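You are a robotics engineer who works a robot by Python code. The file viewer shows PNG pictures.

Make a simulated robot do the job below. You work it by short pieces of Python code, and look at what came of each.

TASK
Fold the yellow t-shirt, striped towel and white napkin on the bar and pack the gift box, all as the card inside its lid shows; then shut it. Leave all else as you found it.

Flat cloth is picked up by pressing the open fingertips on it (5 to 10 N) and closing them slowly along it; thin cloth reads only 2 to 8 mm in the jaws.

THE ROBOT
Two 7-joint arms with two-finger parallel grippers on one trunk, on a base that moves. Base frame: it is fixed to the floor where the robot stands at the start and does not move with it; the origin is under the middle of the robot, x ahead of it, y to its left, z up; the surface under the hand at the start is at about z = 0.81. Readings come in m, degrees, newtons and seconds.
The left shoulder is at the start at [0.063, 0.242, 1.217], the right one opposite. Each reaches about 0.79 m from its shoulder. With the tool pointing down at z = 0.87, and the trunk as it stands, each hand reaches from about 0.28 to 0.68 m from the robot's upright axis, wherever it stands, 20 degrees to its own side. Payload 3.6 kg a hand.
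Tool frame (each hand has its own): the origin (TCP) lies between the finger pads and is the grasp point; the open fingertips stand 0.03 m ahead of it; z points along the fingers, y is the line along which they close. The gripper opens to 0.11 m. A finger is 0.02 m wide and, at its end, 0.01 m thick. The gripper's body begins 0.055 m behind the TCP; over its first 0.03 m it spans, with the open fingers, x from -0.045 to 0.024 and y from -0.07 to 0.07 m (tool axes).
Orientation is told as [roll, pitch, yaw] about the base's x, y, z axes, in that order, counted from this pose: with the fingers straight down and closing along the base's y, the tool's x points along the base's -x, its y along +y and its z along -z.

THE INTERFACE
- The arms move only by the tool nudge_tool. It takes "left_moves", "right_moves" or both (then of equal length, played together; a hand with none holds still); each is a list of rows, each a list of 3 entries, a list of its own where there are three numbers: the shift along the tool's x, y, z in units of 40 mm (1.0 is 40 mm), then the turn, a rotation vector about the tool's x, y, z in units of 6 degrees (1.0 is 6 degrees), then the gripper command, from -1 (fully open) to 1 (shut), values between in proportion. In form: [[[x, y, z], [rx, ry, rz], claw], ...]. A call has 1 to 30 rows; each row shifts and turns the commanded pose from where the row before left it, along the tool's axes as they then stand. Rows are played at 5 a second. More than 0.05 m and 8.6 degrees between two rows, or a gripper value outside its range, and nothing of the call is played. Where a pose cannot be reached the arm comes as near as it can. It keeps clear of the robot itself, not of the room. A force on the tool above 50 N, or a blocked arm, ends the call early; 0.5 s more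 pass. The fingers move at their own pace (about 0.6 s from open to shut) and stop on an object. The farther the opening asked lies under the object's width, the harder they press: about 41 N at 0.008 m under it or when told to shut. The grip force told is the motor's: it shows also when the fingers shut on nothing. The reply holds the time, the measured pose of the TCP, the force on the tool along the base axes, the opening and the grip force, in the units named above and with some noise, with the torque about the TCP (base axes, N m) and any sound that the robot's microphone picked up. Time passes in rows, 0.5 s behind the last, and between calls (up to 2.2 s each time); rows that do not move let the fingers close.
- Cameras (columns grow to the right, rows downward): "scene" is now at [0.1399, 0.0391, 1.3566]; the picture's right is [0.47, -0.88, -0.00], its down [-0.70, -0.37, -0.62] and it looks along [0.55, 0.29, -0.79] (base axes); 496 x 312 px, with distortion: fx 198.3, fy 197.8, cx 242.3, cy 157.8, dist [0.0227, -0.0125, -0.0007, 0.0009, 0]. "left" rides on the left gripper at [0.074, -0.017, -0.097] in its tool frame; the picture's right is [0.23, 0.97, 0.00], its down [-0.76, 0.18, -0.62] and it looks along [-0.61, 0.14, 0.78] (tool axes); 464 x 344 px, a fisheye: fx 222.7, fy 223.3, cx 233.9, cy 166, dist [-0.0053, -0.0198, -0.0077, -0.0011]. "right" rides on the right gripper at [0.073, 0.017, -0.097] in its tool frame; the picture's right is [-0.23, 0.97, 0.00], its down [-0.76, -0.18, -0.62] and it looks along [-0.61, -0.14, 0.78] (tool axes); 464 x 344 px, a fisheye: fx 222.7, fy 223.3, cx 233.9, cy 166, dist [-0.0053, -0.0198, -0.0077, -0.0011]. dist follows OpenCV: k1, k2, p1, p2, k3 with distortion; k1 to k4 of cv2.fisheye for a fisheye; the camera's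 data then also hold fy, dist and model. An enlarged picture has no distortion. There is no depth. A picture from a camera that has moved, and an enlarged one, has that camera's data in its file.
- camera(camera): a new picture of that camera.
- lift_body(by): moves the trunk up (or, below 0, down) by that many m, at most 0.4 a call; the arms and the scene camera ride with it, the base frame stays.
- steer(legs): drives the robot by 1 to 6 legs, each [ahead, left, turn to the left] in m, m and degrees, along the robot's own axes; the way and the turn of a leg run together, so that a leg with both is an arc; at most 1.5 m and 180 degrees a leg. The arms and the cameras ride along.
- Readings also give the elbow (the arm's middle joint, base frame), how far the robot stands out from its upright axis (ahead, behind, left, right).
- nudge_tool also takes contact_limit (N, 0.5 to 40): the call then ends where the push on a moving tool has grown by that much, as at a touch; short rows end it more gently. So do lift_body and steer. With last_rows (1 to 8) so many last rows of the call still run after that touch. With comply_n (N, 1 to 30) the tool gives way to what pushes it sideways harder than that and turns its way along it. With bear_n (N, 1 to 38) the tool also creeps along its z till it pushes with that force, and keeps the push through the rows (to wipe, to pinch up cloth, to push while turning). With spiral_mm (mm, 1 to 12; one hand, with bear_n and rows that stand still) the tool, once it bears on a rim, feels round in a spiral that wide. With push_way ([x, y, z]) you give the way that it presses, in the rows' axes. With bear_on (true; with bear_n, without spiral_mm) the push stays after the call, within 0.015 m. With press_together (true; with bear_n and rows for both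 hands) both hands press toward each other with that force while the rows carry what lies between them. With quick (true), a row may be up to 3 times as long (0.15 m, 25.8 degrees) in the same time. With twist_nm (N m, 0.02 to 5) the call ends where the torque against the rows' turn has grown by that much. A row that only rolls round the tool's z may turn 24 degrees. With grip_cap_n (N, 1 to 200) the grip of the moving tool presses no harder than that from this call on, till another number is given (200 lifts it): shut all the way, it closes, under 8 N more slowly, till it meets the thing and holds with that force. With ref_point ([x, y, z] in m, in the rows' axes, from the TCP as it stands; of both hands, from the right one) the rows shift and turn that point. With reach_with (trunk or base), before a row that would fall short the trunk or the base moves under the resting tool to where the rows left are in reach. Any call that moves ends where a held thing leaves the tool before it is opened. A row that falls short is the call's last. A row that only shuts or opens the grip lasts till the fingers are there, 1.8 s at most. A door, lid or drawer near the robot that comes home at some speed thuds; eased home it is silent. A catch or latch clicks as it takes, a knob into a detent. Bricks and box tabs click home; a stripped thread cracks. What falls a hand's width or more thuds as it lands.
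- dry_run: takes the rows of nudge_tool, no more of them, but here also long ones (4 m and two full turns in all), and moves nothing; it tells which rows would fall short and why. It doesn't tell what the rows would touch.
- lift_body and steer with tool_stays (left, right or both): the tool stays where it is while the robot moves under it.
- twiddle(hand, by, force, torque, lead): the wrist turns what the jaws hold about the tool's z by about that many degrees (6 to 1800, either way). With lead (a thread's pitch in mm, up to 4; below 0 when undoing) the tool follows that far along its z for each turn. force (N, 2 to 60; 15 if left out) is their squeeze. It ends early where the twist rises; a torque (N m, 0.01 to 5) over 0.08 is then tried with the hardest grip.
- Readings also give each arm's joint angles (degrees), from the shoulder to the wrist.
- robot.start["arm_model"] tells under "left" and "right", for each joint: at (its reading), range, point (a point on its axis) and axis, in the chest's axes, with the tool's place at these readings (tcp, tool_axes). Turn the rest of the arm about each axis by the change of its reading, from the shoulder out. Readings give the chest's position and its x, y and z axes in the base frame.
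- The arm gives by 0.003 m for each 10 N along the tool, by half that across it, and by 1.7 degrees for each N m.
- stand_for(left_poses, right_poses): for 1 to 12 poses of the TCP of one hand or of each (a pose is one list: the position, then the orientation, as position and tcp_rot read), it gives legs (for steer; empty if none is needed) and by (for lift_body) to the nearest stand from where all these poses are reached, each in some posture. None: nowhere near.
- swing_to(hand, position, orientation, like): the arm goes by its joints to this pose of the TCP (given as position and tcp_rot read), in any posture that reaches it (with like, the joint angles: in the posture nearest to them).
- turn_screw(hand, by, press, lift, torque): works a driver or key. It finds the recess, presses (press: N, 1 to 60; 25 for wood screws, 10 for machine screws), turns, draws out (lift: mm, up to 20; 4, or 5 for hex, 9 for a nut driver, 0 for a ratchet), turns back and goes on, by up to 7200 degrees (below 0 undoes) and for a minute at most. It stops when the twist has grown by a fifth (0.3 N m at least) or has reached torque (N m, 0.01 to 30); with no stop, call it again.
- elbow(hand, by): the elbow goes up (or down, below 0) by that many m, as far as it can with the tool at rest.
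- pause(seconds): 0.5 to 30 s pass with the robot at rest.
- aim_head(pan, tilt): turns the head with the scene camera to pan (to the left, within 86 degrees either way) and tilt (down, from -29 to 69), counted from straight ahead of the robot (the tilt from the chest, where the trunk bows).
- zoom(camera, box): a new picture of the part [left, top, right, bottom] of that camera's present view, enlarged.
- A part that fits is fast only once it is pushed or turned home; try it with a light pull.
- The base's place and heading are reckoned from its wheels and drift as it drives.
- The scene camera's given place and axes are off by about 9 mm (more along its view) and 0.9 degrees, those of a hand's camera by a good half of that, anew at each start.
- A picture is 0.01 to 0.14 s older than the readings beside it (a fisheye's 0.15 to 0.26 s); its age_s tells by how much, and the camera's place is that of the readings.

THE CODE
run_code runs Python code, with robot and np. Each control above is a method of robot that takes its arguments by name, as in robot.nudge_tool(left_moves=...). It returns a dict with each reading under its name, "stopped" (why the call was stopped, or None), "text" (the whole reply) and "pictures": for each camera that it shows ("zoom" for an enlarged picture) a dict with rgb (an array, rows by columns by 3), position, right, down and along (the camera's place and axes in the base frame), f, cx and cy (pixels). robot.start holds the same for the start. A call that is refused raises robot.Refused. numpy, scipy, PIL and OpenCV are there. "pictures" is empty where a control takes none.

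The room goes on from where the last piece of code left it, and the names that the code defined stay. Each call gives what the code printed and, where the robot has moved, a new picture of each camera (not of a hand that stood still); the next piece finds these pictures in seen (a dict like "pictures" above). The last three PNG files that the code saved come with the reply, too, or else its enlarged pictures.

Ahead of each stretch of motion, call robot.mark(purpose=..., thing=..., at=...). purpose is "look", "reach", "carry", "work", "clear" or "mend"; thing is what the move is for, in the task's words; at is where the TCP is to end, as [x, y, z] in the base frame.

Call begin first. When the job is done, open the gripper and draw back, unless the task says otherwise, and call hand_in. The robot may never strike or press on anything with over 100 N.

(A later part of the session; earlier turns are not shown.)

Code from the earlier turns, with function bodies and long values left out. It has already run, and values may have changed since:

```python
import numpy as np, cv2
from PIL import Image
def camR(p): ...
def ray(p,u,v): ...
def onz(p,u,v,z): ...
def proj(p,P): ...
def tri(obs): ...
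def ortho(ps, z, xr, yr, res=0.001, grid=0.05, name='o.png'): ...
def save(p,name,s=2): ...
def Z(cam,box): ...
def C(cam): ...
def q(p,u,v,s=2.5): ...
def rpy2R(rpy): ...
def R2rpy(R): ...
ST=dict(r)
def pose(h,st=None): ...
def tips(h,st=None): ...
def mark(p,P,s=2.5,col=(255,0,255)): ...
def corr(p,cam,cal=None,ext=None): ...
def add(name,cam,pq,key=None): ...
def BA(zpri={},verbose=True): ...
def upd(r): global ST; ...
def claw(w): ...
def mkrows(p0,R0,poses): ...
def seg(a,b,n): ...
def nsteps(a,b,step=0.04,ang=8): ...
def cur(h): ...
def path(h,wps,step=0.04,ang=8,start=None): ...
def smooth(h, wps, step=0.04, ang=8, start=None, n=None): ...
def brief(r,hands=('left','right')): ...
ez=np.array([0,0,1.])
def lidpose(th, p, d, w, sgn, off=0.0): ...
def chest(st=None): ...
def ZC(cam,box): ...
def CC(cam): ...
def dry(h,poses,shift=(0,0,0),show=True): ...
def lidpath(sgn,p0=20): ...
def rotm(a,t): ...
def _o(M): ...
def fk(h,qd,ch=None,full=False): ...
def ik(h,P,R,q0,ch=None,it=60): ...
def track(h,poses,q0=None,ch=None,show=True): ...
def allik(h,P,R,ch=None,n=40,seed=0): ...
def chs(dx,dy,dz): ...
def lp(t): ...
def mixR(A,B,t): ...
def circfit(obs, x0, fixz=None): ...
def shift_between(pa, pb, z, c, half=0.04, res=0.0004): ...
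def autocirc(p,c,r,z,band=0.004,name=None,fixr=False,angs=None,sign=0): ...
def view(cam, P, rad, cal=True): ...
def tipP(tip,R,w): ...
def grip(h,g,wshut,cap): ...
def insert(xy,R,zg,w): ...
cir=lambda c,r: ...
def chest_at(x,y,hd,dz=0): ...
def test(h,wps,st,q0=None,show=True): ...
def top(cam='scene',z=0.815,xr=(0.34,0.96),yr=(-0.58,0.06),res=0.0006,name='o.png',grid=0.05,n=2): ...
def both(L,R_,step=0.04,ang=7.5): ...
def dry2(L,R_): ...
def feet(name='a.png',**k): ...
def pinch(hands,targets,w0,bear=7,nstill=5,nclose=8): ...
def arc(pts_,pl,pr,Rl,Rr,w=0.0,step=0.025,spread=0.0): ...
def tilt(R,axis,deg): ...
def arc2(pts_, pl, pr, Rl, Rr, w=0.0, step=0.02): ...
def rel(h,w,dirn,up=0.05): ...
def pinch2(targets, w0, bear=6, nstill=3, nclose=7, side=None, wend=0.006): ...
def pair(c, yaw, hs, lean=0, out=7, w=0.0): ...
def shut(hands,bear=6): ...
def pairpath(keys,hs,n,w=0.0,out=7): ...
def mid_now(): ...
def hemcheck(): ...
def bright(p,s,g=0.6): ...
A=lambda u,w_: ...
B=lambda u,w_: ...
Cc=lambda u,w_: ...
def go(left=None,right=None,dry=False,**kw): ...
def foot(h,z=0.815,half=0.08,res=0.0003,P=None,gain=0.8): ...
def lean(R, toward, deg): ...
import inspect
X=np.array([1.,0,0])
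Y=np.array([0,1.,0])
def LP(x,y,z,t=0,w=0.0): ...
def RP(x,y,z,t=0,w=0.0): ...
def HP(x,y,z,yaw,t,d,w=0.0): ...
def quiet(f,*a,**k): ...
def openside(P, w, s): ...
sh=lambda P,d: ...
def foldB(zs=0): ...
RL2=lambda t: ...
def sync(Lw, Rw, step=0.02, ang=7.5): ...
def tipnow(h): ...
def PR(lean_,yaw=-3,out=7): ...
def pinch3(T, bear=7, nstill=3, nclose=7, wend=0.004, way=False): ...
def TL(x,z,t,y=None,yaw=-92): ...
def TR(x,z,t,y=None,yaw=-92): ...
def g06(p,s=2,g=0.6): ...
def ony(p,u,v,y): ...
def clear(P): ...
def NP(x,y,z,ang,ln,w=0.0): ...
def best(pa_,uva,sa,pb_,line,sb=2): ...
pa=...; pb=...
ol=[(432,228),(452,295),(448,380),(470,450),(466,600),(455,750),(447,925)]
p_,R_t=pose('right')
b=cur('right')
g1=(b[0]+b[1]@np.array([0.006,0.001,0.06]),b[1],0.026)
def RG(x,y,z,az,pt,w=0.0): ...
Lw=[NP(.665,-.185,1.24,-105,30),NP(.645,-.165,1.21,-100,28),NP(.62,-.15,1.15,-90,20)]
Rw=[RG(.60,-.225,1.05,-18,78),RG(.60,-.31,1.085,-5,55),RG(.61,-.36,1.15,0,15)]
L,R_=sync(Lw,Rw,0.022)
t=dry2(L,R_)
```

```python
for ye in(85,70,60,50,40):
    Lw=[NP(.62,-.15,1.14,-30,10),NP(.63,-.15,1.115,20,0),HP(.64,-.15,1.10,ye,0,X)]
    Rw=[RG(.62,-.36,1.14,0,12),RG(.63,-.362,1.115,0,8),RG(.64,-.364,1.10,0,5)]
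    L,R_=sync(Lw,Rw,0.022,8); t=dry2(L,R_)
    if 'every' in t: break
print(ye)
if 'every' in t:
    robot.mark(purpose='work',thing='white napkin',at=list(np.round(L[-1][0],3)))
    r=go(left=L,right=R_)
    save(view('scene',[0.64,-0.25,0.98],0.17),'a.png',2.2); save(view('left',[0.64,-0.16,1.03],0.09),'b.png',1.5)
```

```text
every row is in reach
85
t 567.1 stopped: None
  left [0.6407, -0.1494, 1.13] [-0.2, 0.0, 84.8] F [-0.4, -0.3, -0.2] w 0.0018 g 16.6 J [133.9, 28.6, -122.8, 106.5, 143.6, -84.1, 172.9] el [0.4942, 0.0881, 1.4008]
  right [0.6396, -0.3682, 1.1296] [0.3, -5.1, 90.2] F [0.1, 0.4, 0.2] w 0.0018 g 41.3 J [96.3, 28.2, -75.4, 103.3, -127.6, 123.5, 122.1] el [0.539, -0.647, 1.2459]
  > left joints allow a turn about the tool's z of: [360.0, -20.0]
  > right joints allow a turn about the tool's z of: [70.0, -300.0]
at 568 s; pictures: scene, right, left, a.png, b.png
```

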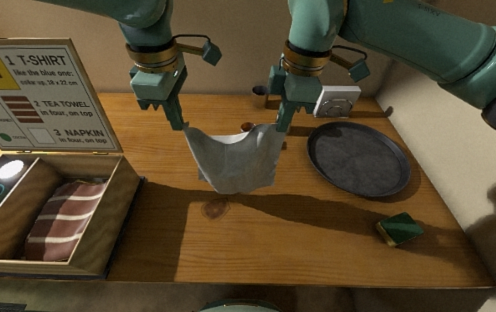

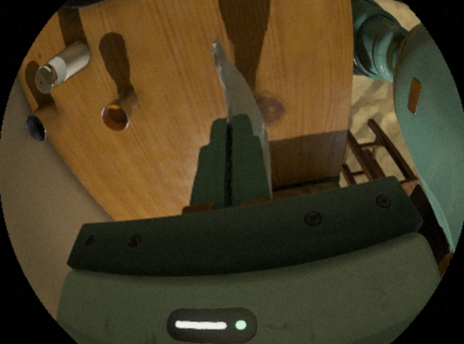

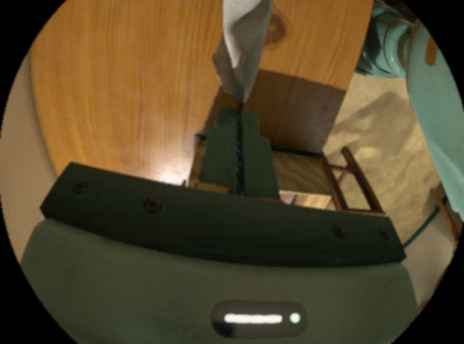

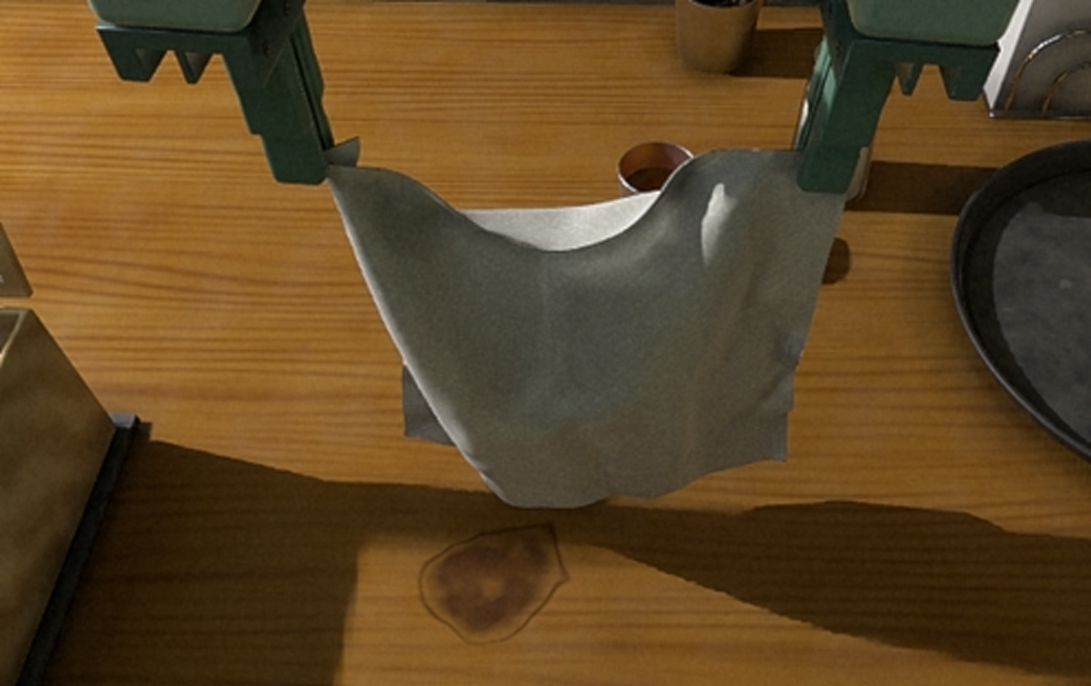

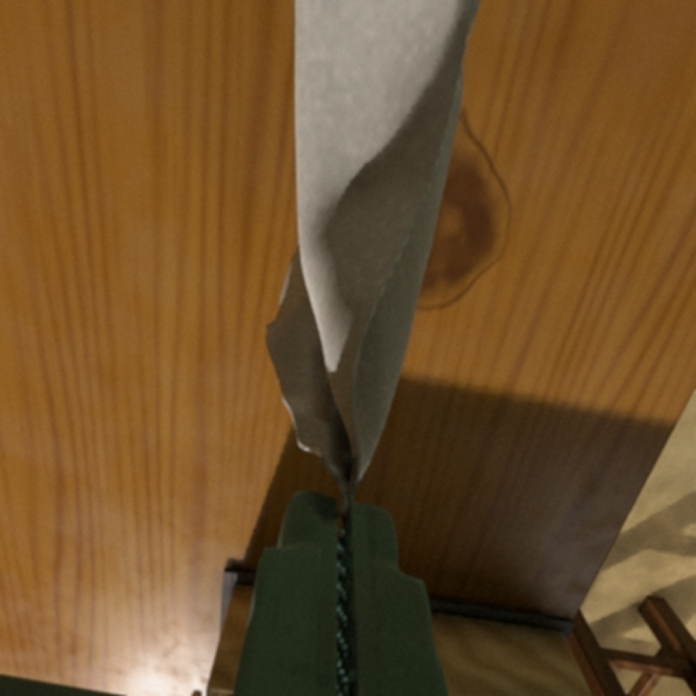

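```python
print(brief(ST) if callable(brief) else brief)
for h in ('left','right'): print(h, tipnow(h), pose(h))
```

```text
t 567.1 stopped: None
  left [0.6407, -0.1494, 1.13] [-0.2, 0.0, 84.8] F [-0.4, -0.3, -0.2] w 0.0018 g 16.6 J [133.9, 28.6, -122.8, 106.5, 143.6, -84.1, 172.9] el [0.4942, 0.0881, 1.4008]
  right [0.6396, -0.3682, 1.1296] [0.3, -5.1, 90.2] F [0.1, 0.4, 0.2] w 0.0018 g 41.3 J [96.3, 28.2, -75.4, 103.3, -127.6, 123.5, 122.1] el [0.539, -0.647, 1.2459]
  > left joints allow a turn about the tool's z of: [360.0, -20.0]
  > right joints allow a turn about the tool's z of: [70.0, -300.0]
None
left [ 0.6408 -0.1494  1.1   ] (array([ 0.6407, -0.1494,  1.13  ]), array([[-0.0906, -0.9959,  0.0035],
       [-0.9959,  0.0906, -0.0003],
       [ 0.    , -0.0035, -1.    ]]))
right [ 0.6394 -0.3655  1.0997] (array([ 0.6396, -0.3682,  1.1296]), array([[ 0.0035, -1.    , -0.0055],
       [-0.996 , -0.004 ,  0.0889],
       [-0.0889,  0.0052, -0.996 ]]))
at 568 s; pictures: none, as the robot has not moved
```

```python
p=view('scene',[0.64,-0.26,1.0],0.22); save(g06(p,1,0.8),'a.png',1); print(p['rgb'].shape)
save(g06(CC('left'),2,0.8),'b.png',1); save(g06(CC('right'),2,0.8),'c.png',1)
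```

```text
(312, 496, 3)
at 568 s; pictures: a.png, b.png, c.png
```

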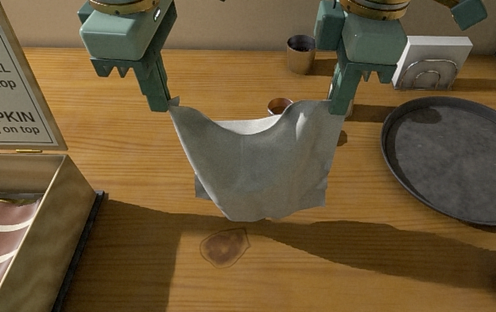

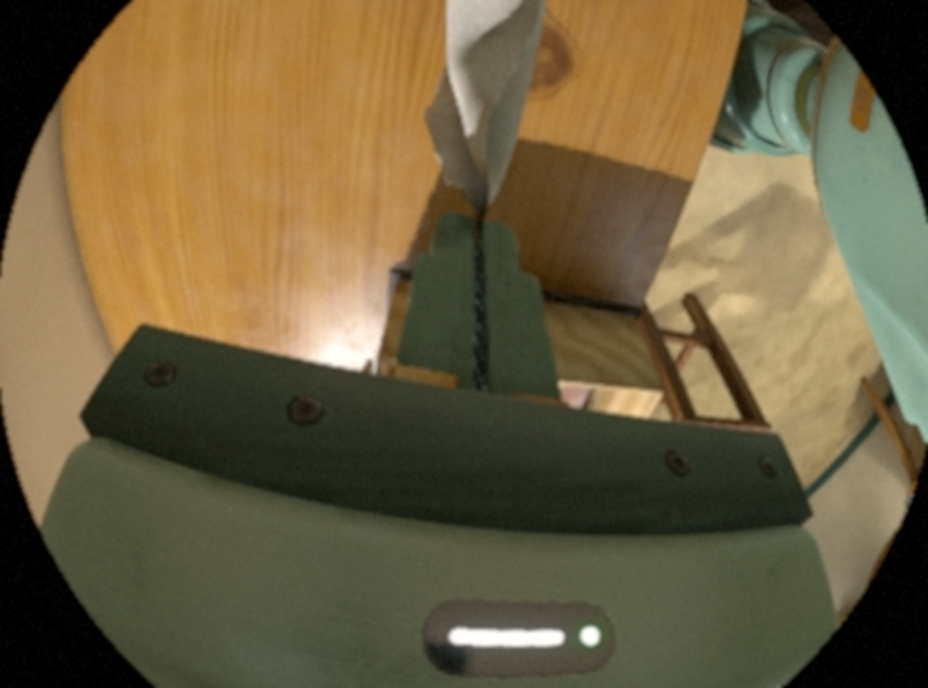

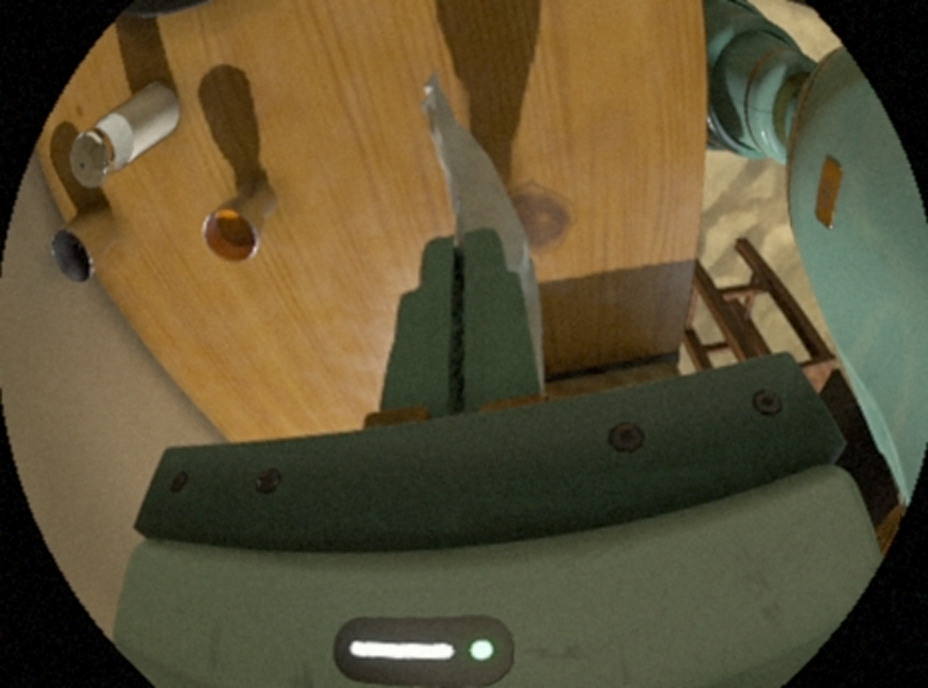

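```python
robot.mark(purpose='work',thing='white napkin',at=[0.64,-0.39,1.13])
L0=cur('left');R0=cur('right')
r=go(left=[sh(L0,[0,0.003*(i+1),0]) for i in range(4)],right=[sh(R0,[0,-0.003*(i+1),0]) for i in range(4)])
p=view('scene',[0.64,-0.26,1.0],0.2); save(g06(p,2,0.8),'a.png',1)
save(g06(CC('left'),2,0.8),'b.png',1); save(g06(CC('right'),2,0.8),'c.png',1)
```

```text
t 568.9 stopped: None
  left [0.6407, -0.1371, 1.1297] [-0.2, 0.0, 84.8] F [0.0, -0.2, -0.1] w 0.0018 g 16.7 J [134.2, 30.6, -123.4, 107.4, 143.2, -84.5, 172.1] el [0.4901, 0.098, 1.3992]
  right [0.6392, -0.3797, 1.13] [0.3, -5.1, 90.2] F [0.2, 0.3, 0.1] w 0.0018 g 40.8 J [96.4, 30.2, -75.4, 104.3, -127.2, 123.6, 121.1] el [0.5349, -0.656, 1.2469]
  > left joints allow a turn about the tool's z of: [360.0, -20.0]
  > right joints allow a turn about the tool's z of: [70.0, -300.0]
at 569 s; pictures: scene, right, left, a.png, b.png, c.png
```

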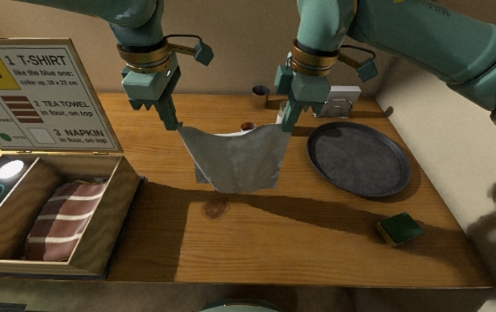

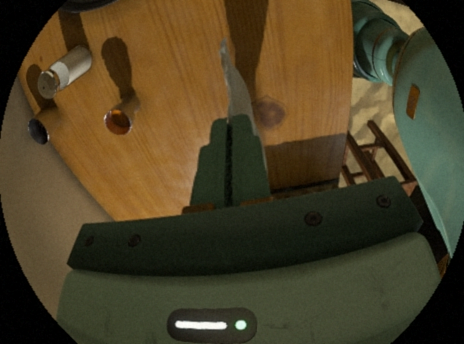

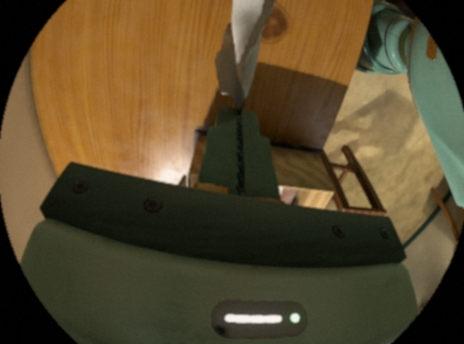

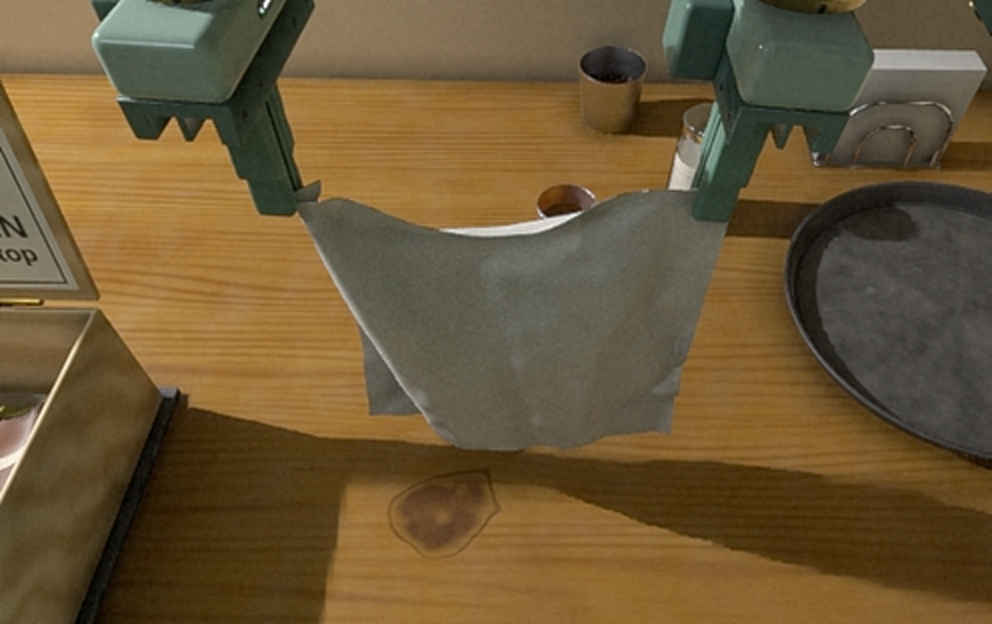

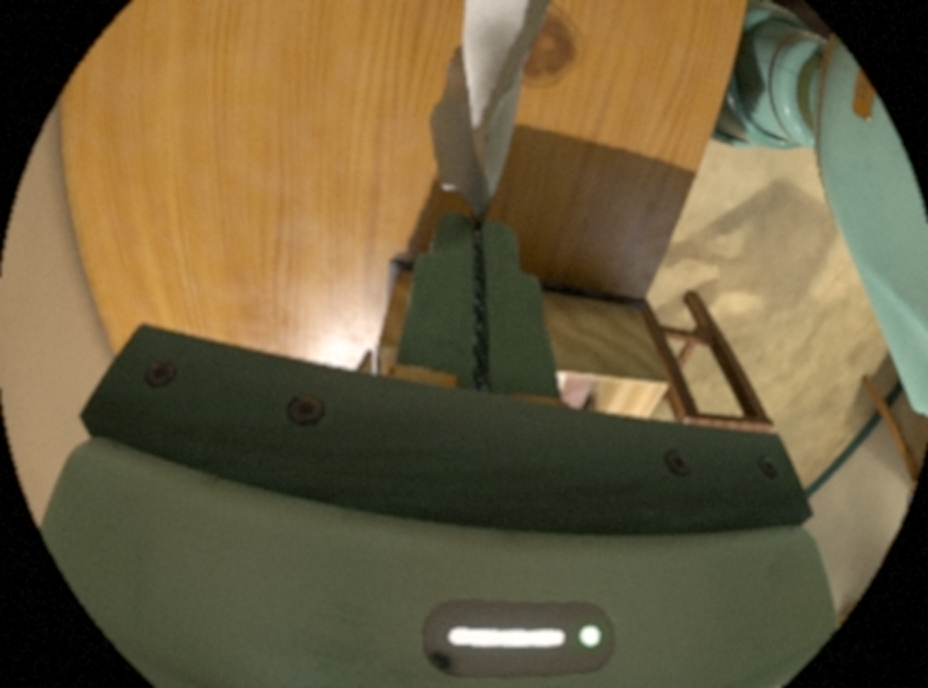

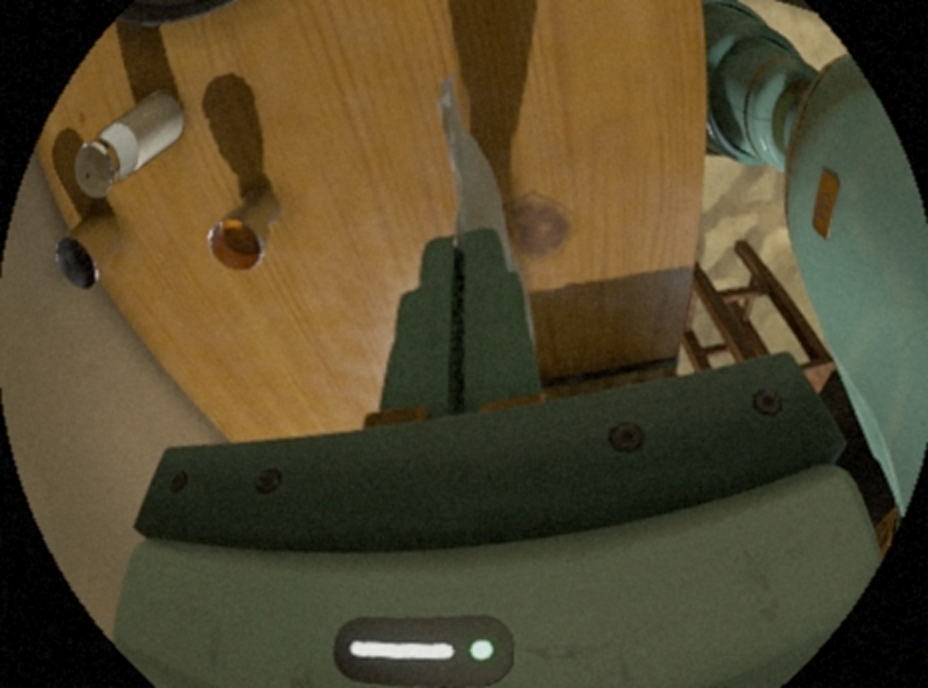

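```python
def onx(p,u,v,x,s=1):
    o,d=q(p,u,v,s)[:2] if False else (None,None)
print(q(p,370,413,2))
```

```text
({'position': array([ 0.3332, -0.2812,  1.3844]), 'right': array([-0.0034, -1.    ,  0.0093]), 'down': array([-0.7842, -0.0032, -0.6205]), 'along': array([ 0.6205, -0.0094, -0.7842]), 'f': 372.6, 'cx': 271.9, 'cy': 159.0, 'age_s': 0.043, 'rgb': array([[[138, 114,  81],
        [137, 113,  79],
        [138, 111,  77],
        ...,
        [ 26,  38,  32],
        [ 26,  37,  31],
        [ 26,  35,  30]],

       [[140, 115,  81],
        [137, 110,  78],
        [138, 112,  79],
        ...,
        [ 26,  39,  31],
        [ 27,  39,  30],
        [ 24,  35,  29]],

       [[139, 115,  79],
        [137, 111,  77],
        [138, 113,  78],
        ...,
        [ 25,  36,  29],
        [ 27,  39,  33],
        [ 27,  38,  33]],

       ...,

       [[ 82,  70,  40],
        [ 79,  66,  36],
        [ 79,  67,  37],
        ...,
        [107,  73,  30],
        [106,  71,  30],
        [103,  69,  28]],

       [[ 81,  68,  39],
        [ 78,  66,  36],
        [ 79,  67,  37],
        ...,
        [107,  73,  30],
        [106,  72,  30],
        [107,  71,  29]],

       [[ 77,  65,  36],
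        [ 75,  61,  31],
        [ 73,  61,  30],
        ...,
        [106,  71,  31],
        [106,  73,  31],
        [106,  72,  29]]], shape=(312, 496, 3), dtype=uint8)}, 184.75, 206.25)
at 569 s; pictures: none, as the robot has not moved
```

```python
def onx(p,u,v,x,s=2):
    _,u,v=q(p,u,v,s); d=ray(p,u,v); o=np.array(p['position']); return o+d*(x-o[0])/d[0]
for n,(u,v) in dict(BL=(370,413),BR=(670,432),pleat=(455,447),mid=(520,450),sag=(490,238),Lc=(318,182),Lg=(298,205),Rg=(700,195),Rtip=(712,222)).items():
    print(n,[onx(p,u,v,x).round(3) for x in (0.62,0.64,0.66,0.68)])
```

```text
BL [array([ 0.62 , -0.158,  0.909]), array([ 0.64 , -0.15 ,  0.876]), array([ 0.66 , -0.141,  0.843]), array([ 0.68 , -0.132,  0.81 ])]
BR [array([ 0.62 , -0.384,  0.882]), array([ 0.64 , -0.391,  0.847]), array([ 0.66 , -0.398,  0.812]), array([ 0.68 , -0.405,  0.777])]
pleat [array([ 0.62 , -0.216,  0.858]), array([ 0.64 , -0.212,  0.821]), array([ 0.66 , -0.207,  0.784]), array([ 0.68 , -0.203,  0.747])]
mid [array([ 0.62 , -0.268,  0.853]), array([ 0.64 , -0.267,  0.816]), array([ 0.66 , -0.266,  0.779]), array([ 0.68 , -0.265,  0.741])]
sag [array([ 0.62 , -0.255,  1.093]), array([ 0.64 , -0.253,  1.072]), array([ 0.66 , -0.252,  1.052]), array([ 0.68 , -0.25 ,  1.032])]
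Lc [array([ 0.62 , -0.171,  1.132]), array([ 0.64 , -0.163,  1.114]), array([ 0.66 , -0.155,  1.097]), array([ 0.68 , -0.148,  1.079])]
Lg [array([ 0.62 , -0.157,  1.116]), array([ 0.64 , -0.148,  1.098]), array([ 0.66 , -0.139,  1.079]), array([ 0.68 , -0.131,  1.06 ])]
Rg [array([ 0.62 , -0.365,  1.125]), array([ 0.64 , -0.37 ,  1.106]), array([ 0.66 , -0.376,  1.088]), array([ 0.68 , -0.382,  1.07 ])]
Rtip [array([ 0.62 , -0.374,  1.105]), array([ 0.64 , -0.381,  1.086]), array([ 0.66 , -0.387,  1.066]), array([ 0.68 , -0.394,  1.047])]
at 569 s; pictures: none, as the robot has not moved
```

```python
p1=view('scene',[0.64,-0.17,1.08],0.06); p2=view('left',[0.64,-0.16,1.07],0.06)
save(g06(p1,2,0.7),'a.png',1); save(g06(p2,2,0.7),'b.png',1)
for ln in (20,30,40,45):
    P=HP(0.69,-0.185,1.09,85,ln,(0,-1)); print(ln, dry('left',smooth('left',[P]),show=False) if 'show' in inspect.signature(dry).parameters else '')
```

```text
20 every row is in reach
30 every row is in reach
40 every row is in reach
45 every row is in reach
at 569 s; pictures: scene, a.png, b.png
```

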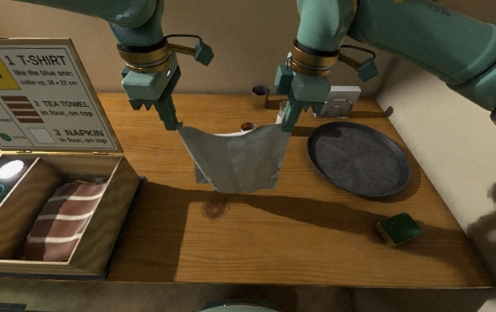

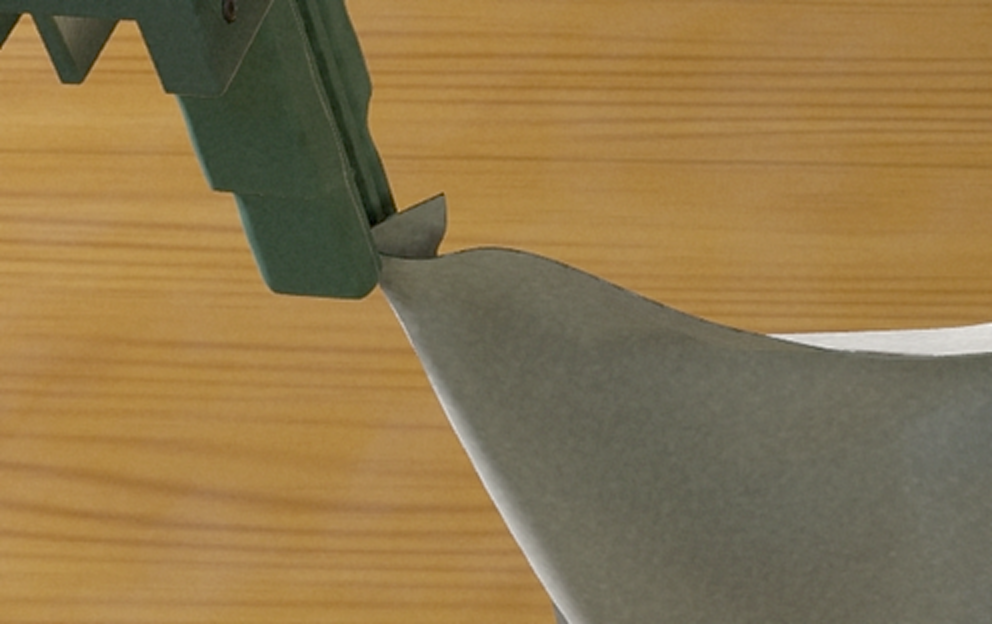

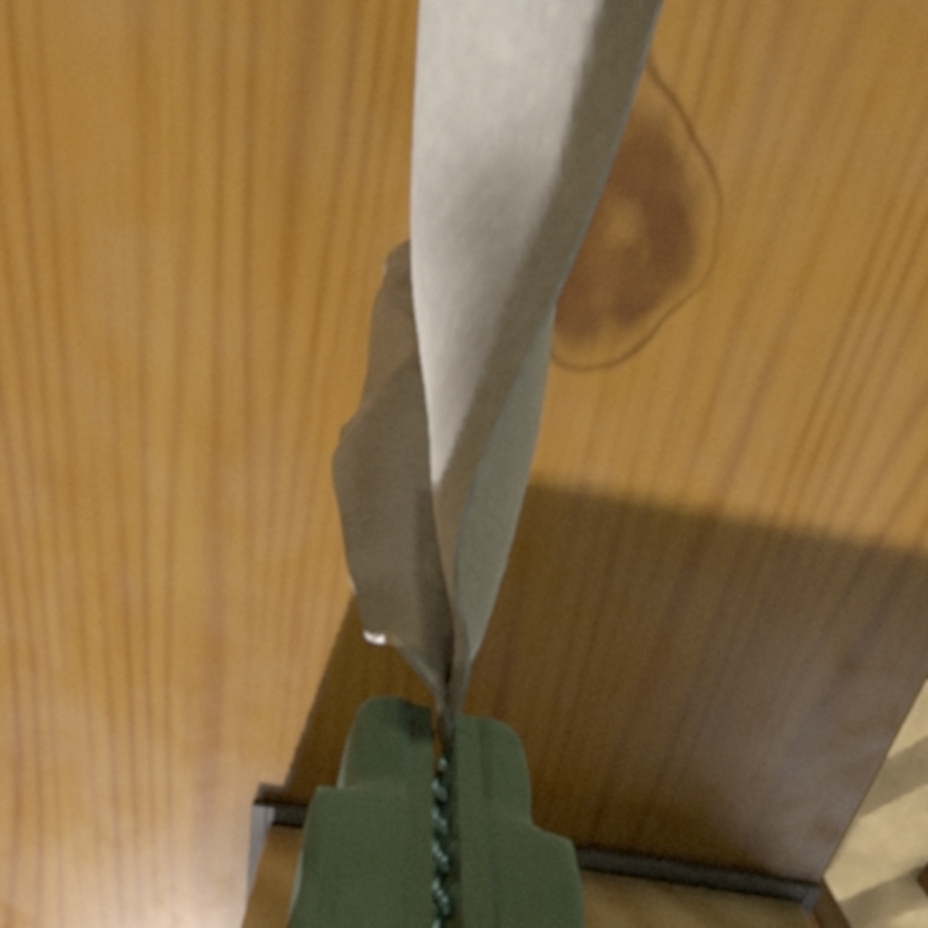

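```python
keys=[(0.72,1.092,0),(0.758,1.072,0),(0.745,1.04,0),(0.69,0.985,0),(0.62,0.925,4),(0.55,0.868,10),(0.505,0.836,14),(0.487,0.824,14)]
Lw=[HP(x,-0.142,z,85,l,(1,0)) for x,z,l in keys]
Rw=[tipP([x,-0.386,z+0.002],lean(lean(rpy2R([0,0,90]),(0,1),5),(1,0),l),0.0) for x,z,l in keys]
L,R_=sync(Lw,Rw,step=0.02); print(len(L)); t=dry2(L,R_); print(t)
if 'every' in t:
    robot.mark(purpose='carry',thing='white napkin',at=[0.48,-0.386,0.855])
    r=go(left=L,right=R_)
    top('scene',0.813,(0.40,0.90),(-0.52,-0.02),0.0006,'a.png')
```

```text
27
left hand would fall short: row 18, 19, 20, 21, 22, 23, 24, 25, 26, 27 (row 18: joint 3, 7 at its end (1 is at the shoulder); short by 0.016 m and 1.0 degrees; another posture of the arm reaches the last pose; with reach_with the robot looks for a place from which the rows are in reach)
right hand would fall short: row 26, 27 (row 26: joint 5, 7 at its end (1 is at the shoulder); short by 0.015 m and 1.0 degrees; another posture of the arm reaches the last pose; with reach_with the robot looks for a place from which the rows are in reach)
left hand would fall short: row 18, 19, 20, 21, 22, 23, 24, 25, 26, 27 (row 18: joint 3, 7 at its end (1 is at the shoulder); short by 0.016 m and 1.0 degrees; another posture of the arm reaches the last pose; with reach_with the robot looks for a place from which the rows are in reach)
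right hand would fall short: row 26, 27 (row 26: joint 5, 7 at its end (1 is at the shoulder); short by 0.015 m and 1.0 degrees; another posture of the arm reaches the last pose; with reach_with the robot looks for a place from which the rows are in reach)
at 569 s; pictures: scene
```

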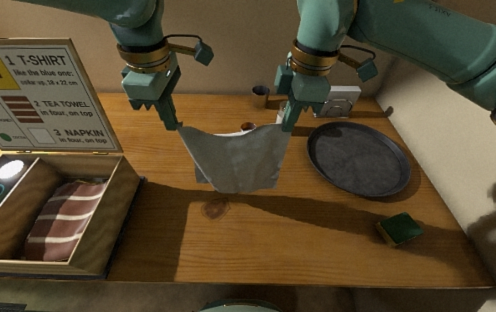

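```python
def mk(yawL,lnL,lnR,dx=0,yawR=90):
    K=[(0.72,1.092,0),(0.758,1.072,0),(0.745,1.04,0),(0.69,0.985,0.1),(0.62,0.925,0.4),(0.55,0.868,0.75),(0.505,0.836,1),(0.487,0.824,1)]
    Lw=[HP(x+dx,-0.142,z,85+(yawL-85)*l,lnL*l,(1,0)) for x,z,l in K]
    Rw=[tipP([x+dx,-0.386,z+0.002],lean(lean(rpy2R([0,0,90+(yawR-90)*l]),(0,1),5),(1,0),lnR*l),0.0) for x,z,l in K]
    return sync(Lw,Rw,step=0.02)
for a in [(85,0,5),(75,0,5),(65,0,5),(55,0,5),(45,0,5),(65,-10,8),(75,-10,8,0.01)]:
    L,R_=mk(*a); print(a,dry2(L,R_)[:200])
```

```text
left hand would fall short: row 20, 21, 22, 23, 24, 25, 26, 27 (row 20: joint 3, 7 at its end (1 is at the shoulder); short by 0.02 m and 1.0 degrees; the last pose is in reach with the trunk moved by -0.05 m; with reach_with the robot looks for a place from which the rows are in reach)
(85, 0, 5) left hand would fall short: row 20, 21, 22, 23, 24, 25, 26, 27 (row 20: joint 3, 7 at its end (1 is at the shoulder); short by 0.02 m and 1.0 degrees; the last pose is in reach with the trunk moved by
left hand would fall short: row 21, 22, 23, 24, 25, 26, 27 (row 21: joint 3, 7 at its end (1 is at the shoulder); short by 0.02 m and 1.0 degrees; another posture of the arm reaches the last pose; with reach_with the robot looks for a place from which the rows are in reach)
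(75, 0, 5) left hand would fall short: row 21, 22, 23, 24, 25, 26, 27 (row 21: joint 3, 7 at its end (1 is at the shoulder); short by 0.02 m and 1.0 degrees; another posture of the arm reaches the last pose; wit
left hand would fall short: row 22, 23, 24, 25, 26, 27 (row 22: joint 3, 7 at its end (1 is at the shoulder); short by 0.018 m and 1.0 degrees; another posture of the arm reaches the last pose; with reach_with the robot looks for a place from which the rows are in reach)
(65, 0, 5) left hand would fall short: row 22, 23, 24, 25, 26, 27 (row 22: joint 3, 7 at its end (1 is at the shoulder); short by 0.018 m and 1.0 degrees; another posture of the arm reaches the last pose; with r
left hand would fall short: row 24, 25, 26, 27 (row 24: joint 3, 7 at its end (1 is at the shoulder); short by 0.02 m and 2.0 degrees; another posture of the arm reaches the last pose; with reach_with the robot looks for a place from which the rows are in reach)
(55, 0, 5) left hand would fall short: row 24, 25, 26, 27 (row 24: joint 3, 7 at its end (1 is at the shoulder); short by 0.02 m and 2.0 degrees; another posture of the arm reaches the last pose; with reach_with
every row is in reach
(45, 0, 5) every row is in reach
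every row is in reach
(65, -10, 8) every row is in reach
left hand would fall short: row 26, 27 (row 26: joint 3, 7 at its end (1 is at the shoulder); short by 0.01 m and 0.0 degrees; another posture of the arm reaches the last pose; with reach_with the robot looks for a place from which the rows are in reach)
(75, -10, 8, 0.01) left hand would fall short: row 26, 27 (row 26: joint 3, 7 at its end (1 is at the shoulder); short by 0.01 m and 0.0 degrees; another posture of the arm reaches the last pose; with reach_with the rob
at 569 s; pictures: scene
```

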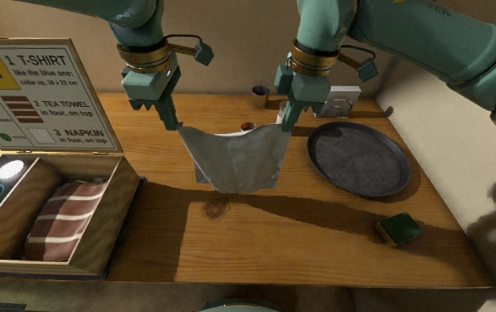

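```python
L,R_=mk(65,-10,8)
robot.mark(purpose='carry',thing='white napkin',at=[0.483,-0.389,0.855])
r=go(left=L,right=R_)
top('scene',0.813,(0.40,0.90),(-0.52,-0.02),0.0006,'a.png')
```

```text
t 575.3 stopped: None
  left [0.4939, -0.1426, 0.8544] [9.6, 4.9, 65.3] F [0.4, 0.1, 0.0] w 0.0018 g 16.8 J [107.2, 16.0, -146.7, 120.2, 95.9, -42.1, 171.9] el [0.5619, 0.03, 1.2722]
  right [0.4838, -0.3889, 0.8545] [-8.1, -4.9, 90.5] F [-0.1, 0.4, 0.1] w 0.0018 g 41.3 J [72.8, 35.2, -111.8, 130.6, -163.8, 89.4, 168.4] el [0.4949, -0.6809, 1.1199]
  > left joints allow a turn about the tool's z of: [350.0, 0.0]
  > right joints allow a turn about the tool's z of: [0.0, -360.0]
at 575 s; pictures: scene, right, left, a.png
```

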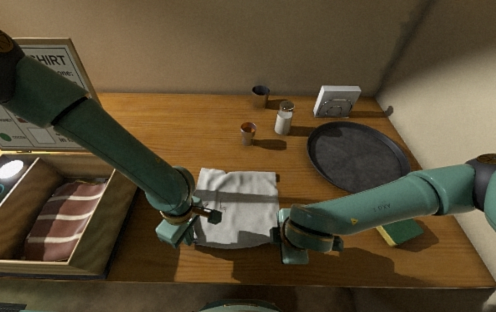

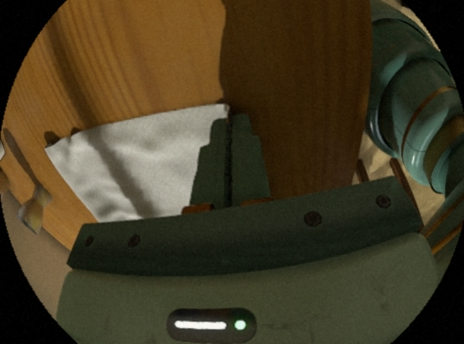

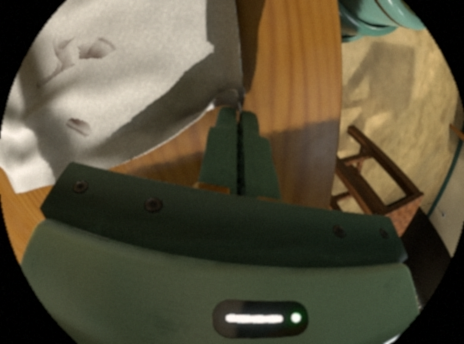

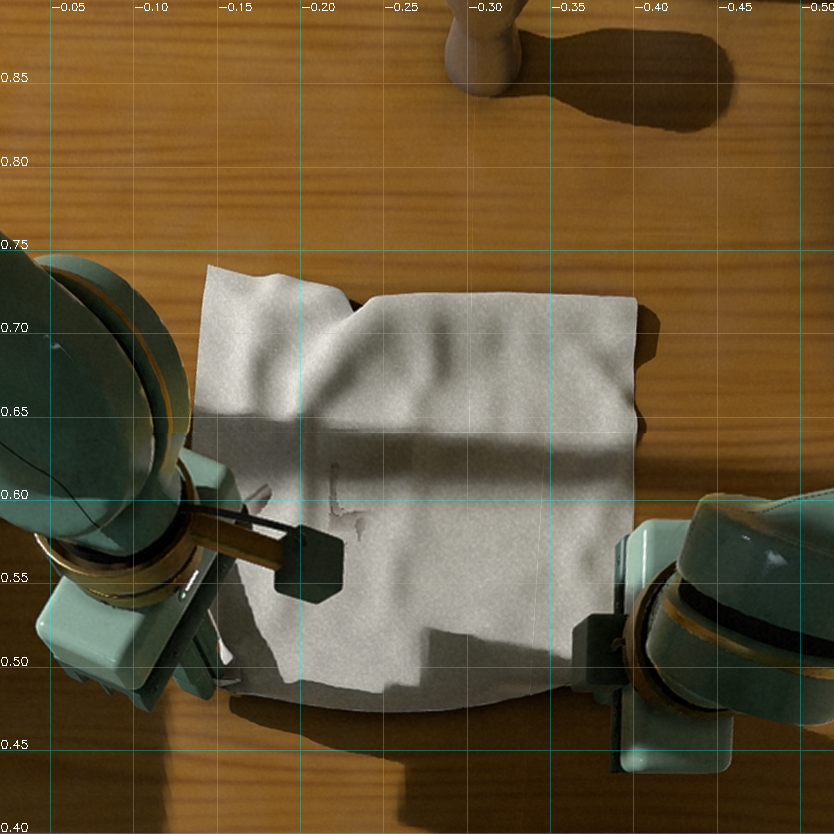

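```python
p1=view('scene',[0.50,-0.155,0.825],0.05); p2=view('left',[0.51,-0.16,0.82],0.06); p3=view('right',[0.50,-0.39,0.82],0.06)
save(g06(p1,2,0.6),'a.png',1); save(g06(p2,2,0.6),'b.png',1); save(g06(p3,1,0.6),'c.png',1)
```

```text
at 575 s; pictures: a.png, b.png, c.png
```

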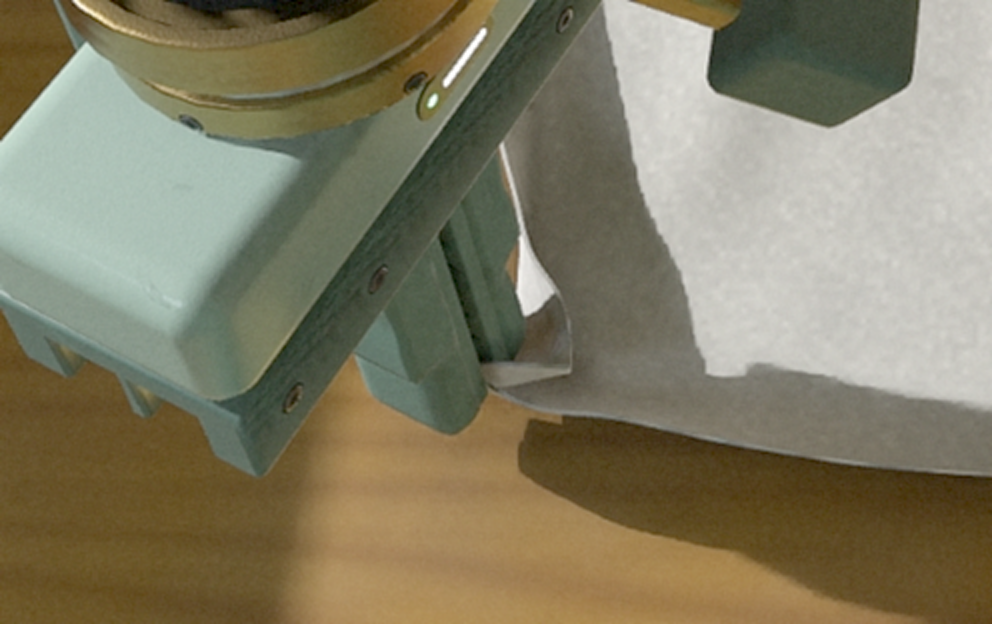

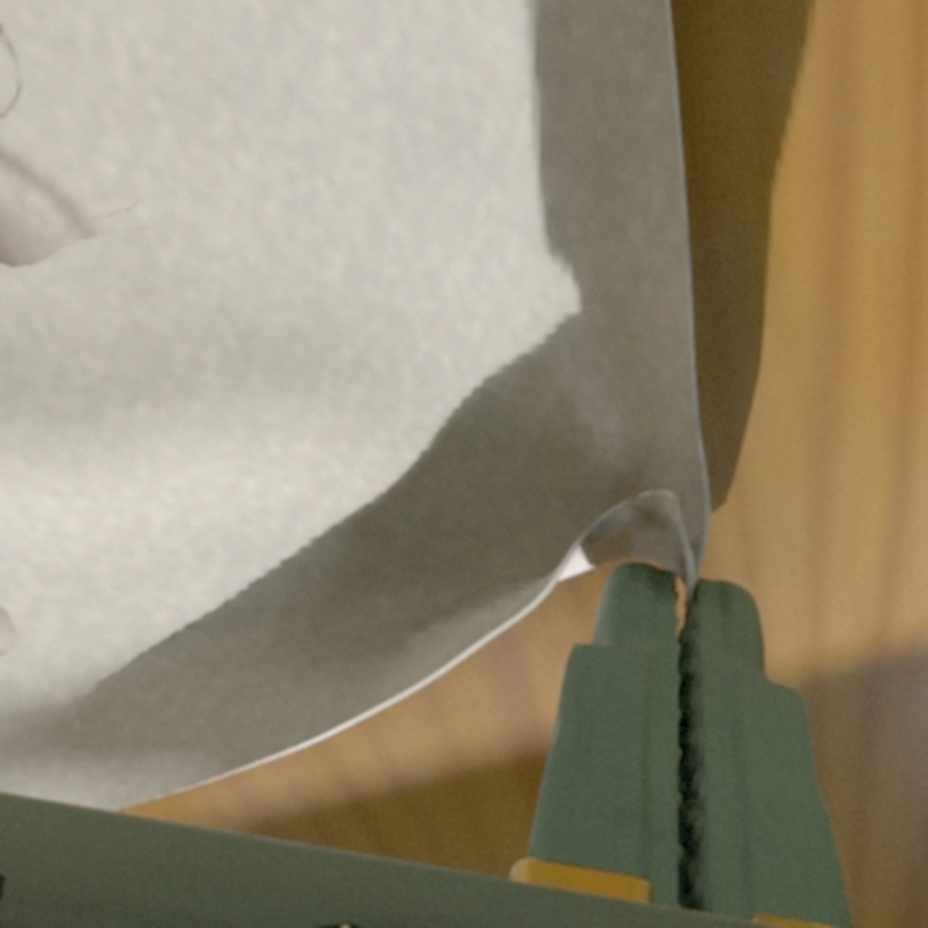

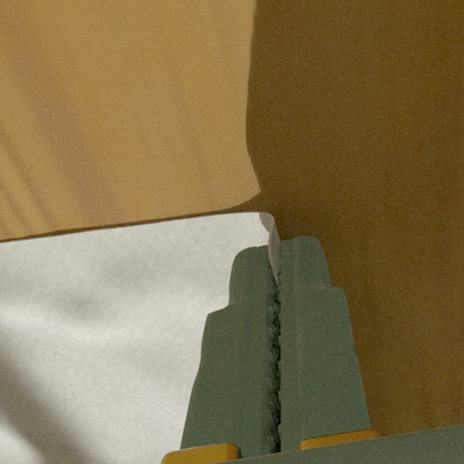

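```python
def mk2(yEnd,lb):
    K=[(0.512,0.862,0.1),(0.555,0.89,0.3),(0.60,0.897,0.5),(0.655,0.878,0.75),(0.695,0.848,0.93),(0.712,0.832,1)]
    Lw=[HP(x+0.010*l,-0.143,z,65+(yEnd-65)*l,-10+(10-lb)*l,(1,0)) for x,z,l in K]
    Rw=[tipP([x-0.008*l,-0.386,z-0.002*l],lean(lean(rpy2R([0,0,90]),(0,1),5),(1,0),8-(8+lb)*l),0.0) for x,z,l in K]
    return sync(Lw,Rw,step=0.016)
for a in [(125,20),(115,20),(105,20),(105,12),(95,12)]:
    L,R_=mk2(*a); t=dry2(L,R_); print(a,len(L))
    if 'every' in t: break
```

```text
left hand would fall short: row 19 (row 19: joint 5, 7 at its end (1 is at the shoulder); short by 0.013 m and 3.0 degrees; another posture of the arm reaches the last pose; with reach_with the robot looks for a place from which the rows are in reach)
(125, 20) 19
every row is in reach
(115, 20) 19
at 575 s; pictures: scene
```

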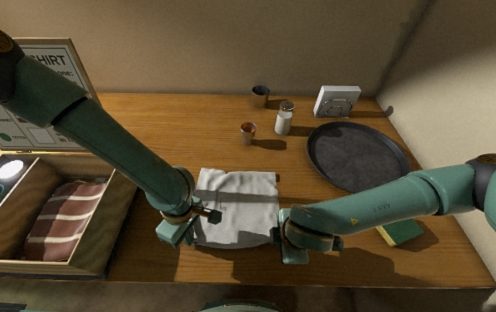

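```python
robot.mark(purpose='work',thing='white napkin',at=[0.714,-0.389,0.858])
r=go(left=L,right=R_)
top('scene',0.815,(0.45,0.90),(-0.50,-0.05),0.0005,'a.png')
p2=view('left',[0.71,-0.16,0.82],0.06); p3=view('right',[0.71,-0.39,0.82],0.06)
save(g06(p2,2,0.6),'b.png',1); save(g06(p3,2,0.6),'c.png',1)
```

```text
t 579.7 stopped: None
  left [0.7299, -0.1423, 0.8628] [17.2, -8.3, 114.2] F [0.0, 0.4, -0.1] w 0.0018 g 16.7 J [88.1, 7.3, -125.2, 43.9, 149.7, -90.8, 172.0] el [0.565, -0.025, 1.179]
  right [0.7142, -0.3888, 0.8587] [19.9, -4.7, 88.1] F [1.1, 0.9, 0.0] w 0.0018 g 41.4 J [79.4, 9.7, -101.3, 46.5, -106.1, 98.0, 95.1] el [0.5498, -0.5489, 1.144]
  > left joints allow a turn about the tool's z of: [360.0, 0.0]
  > right joints allow a turn about the tool's z of: [80.0, -260.0]
at 580 s; pictures: scene, right, left, a.png, b.png, c.png
```

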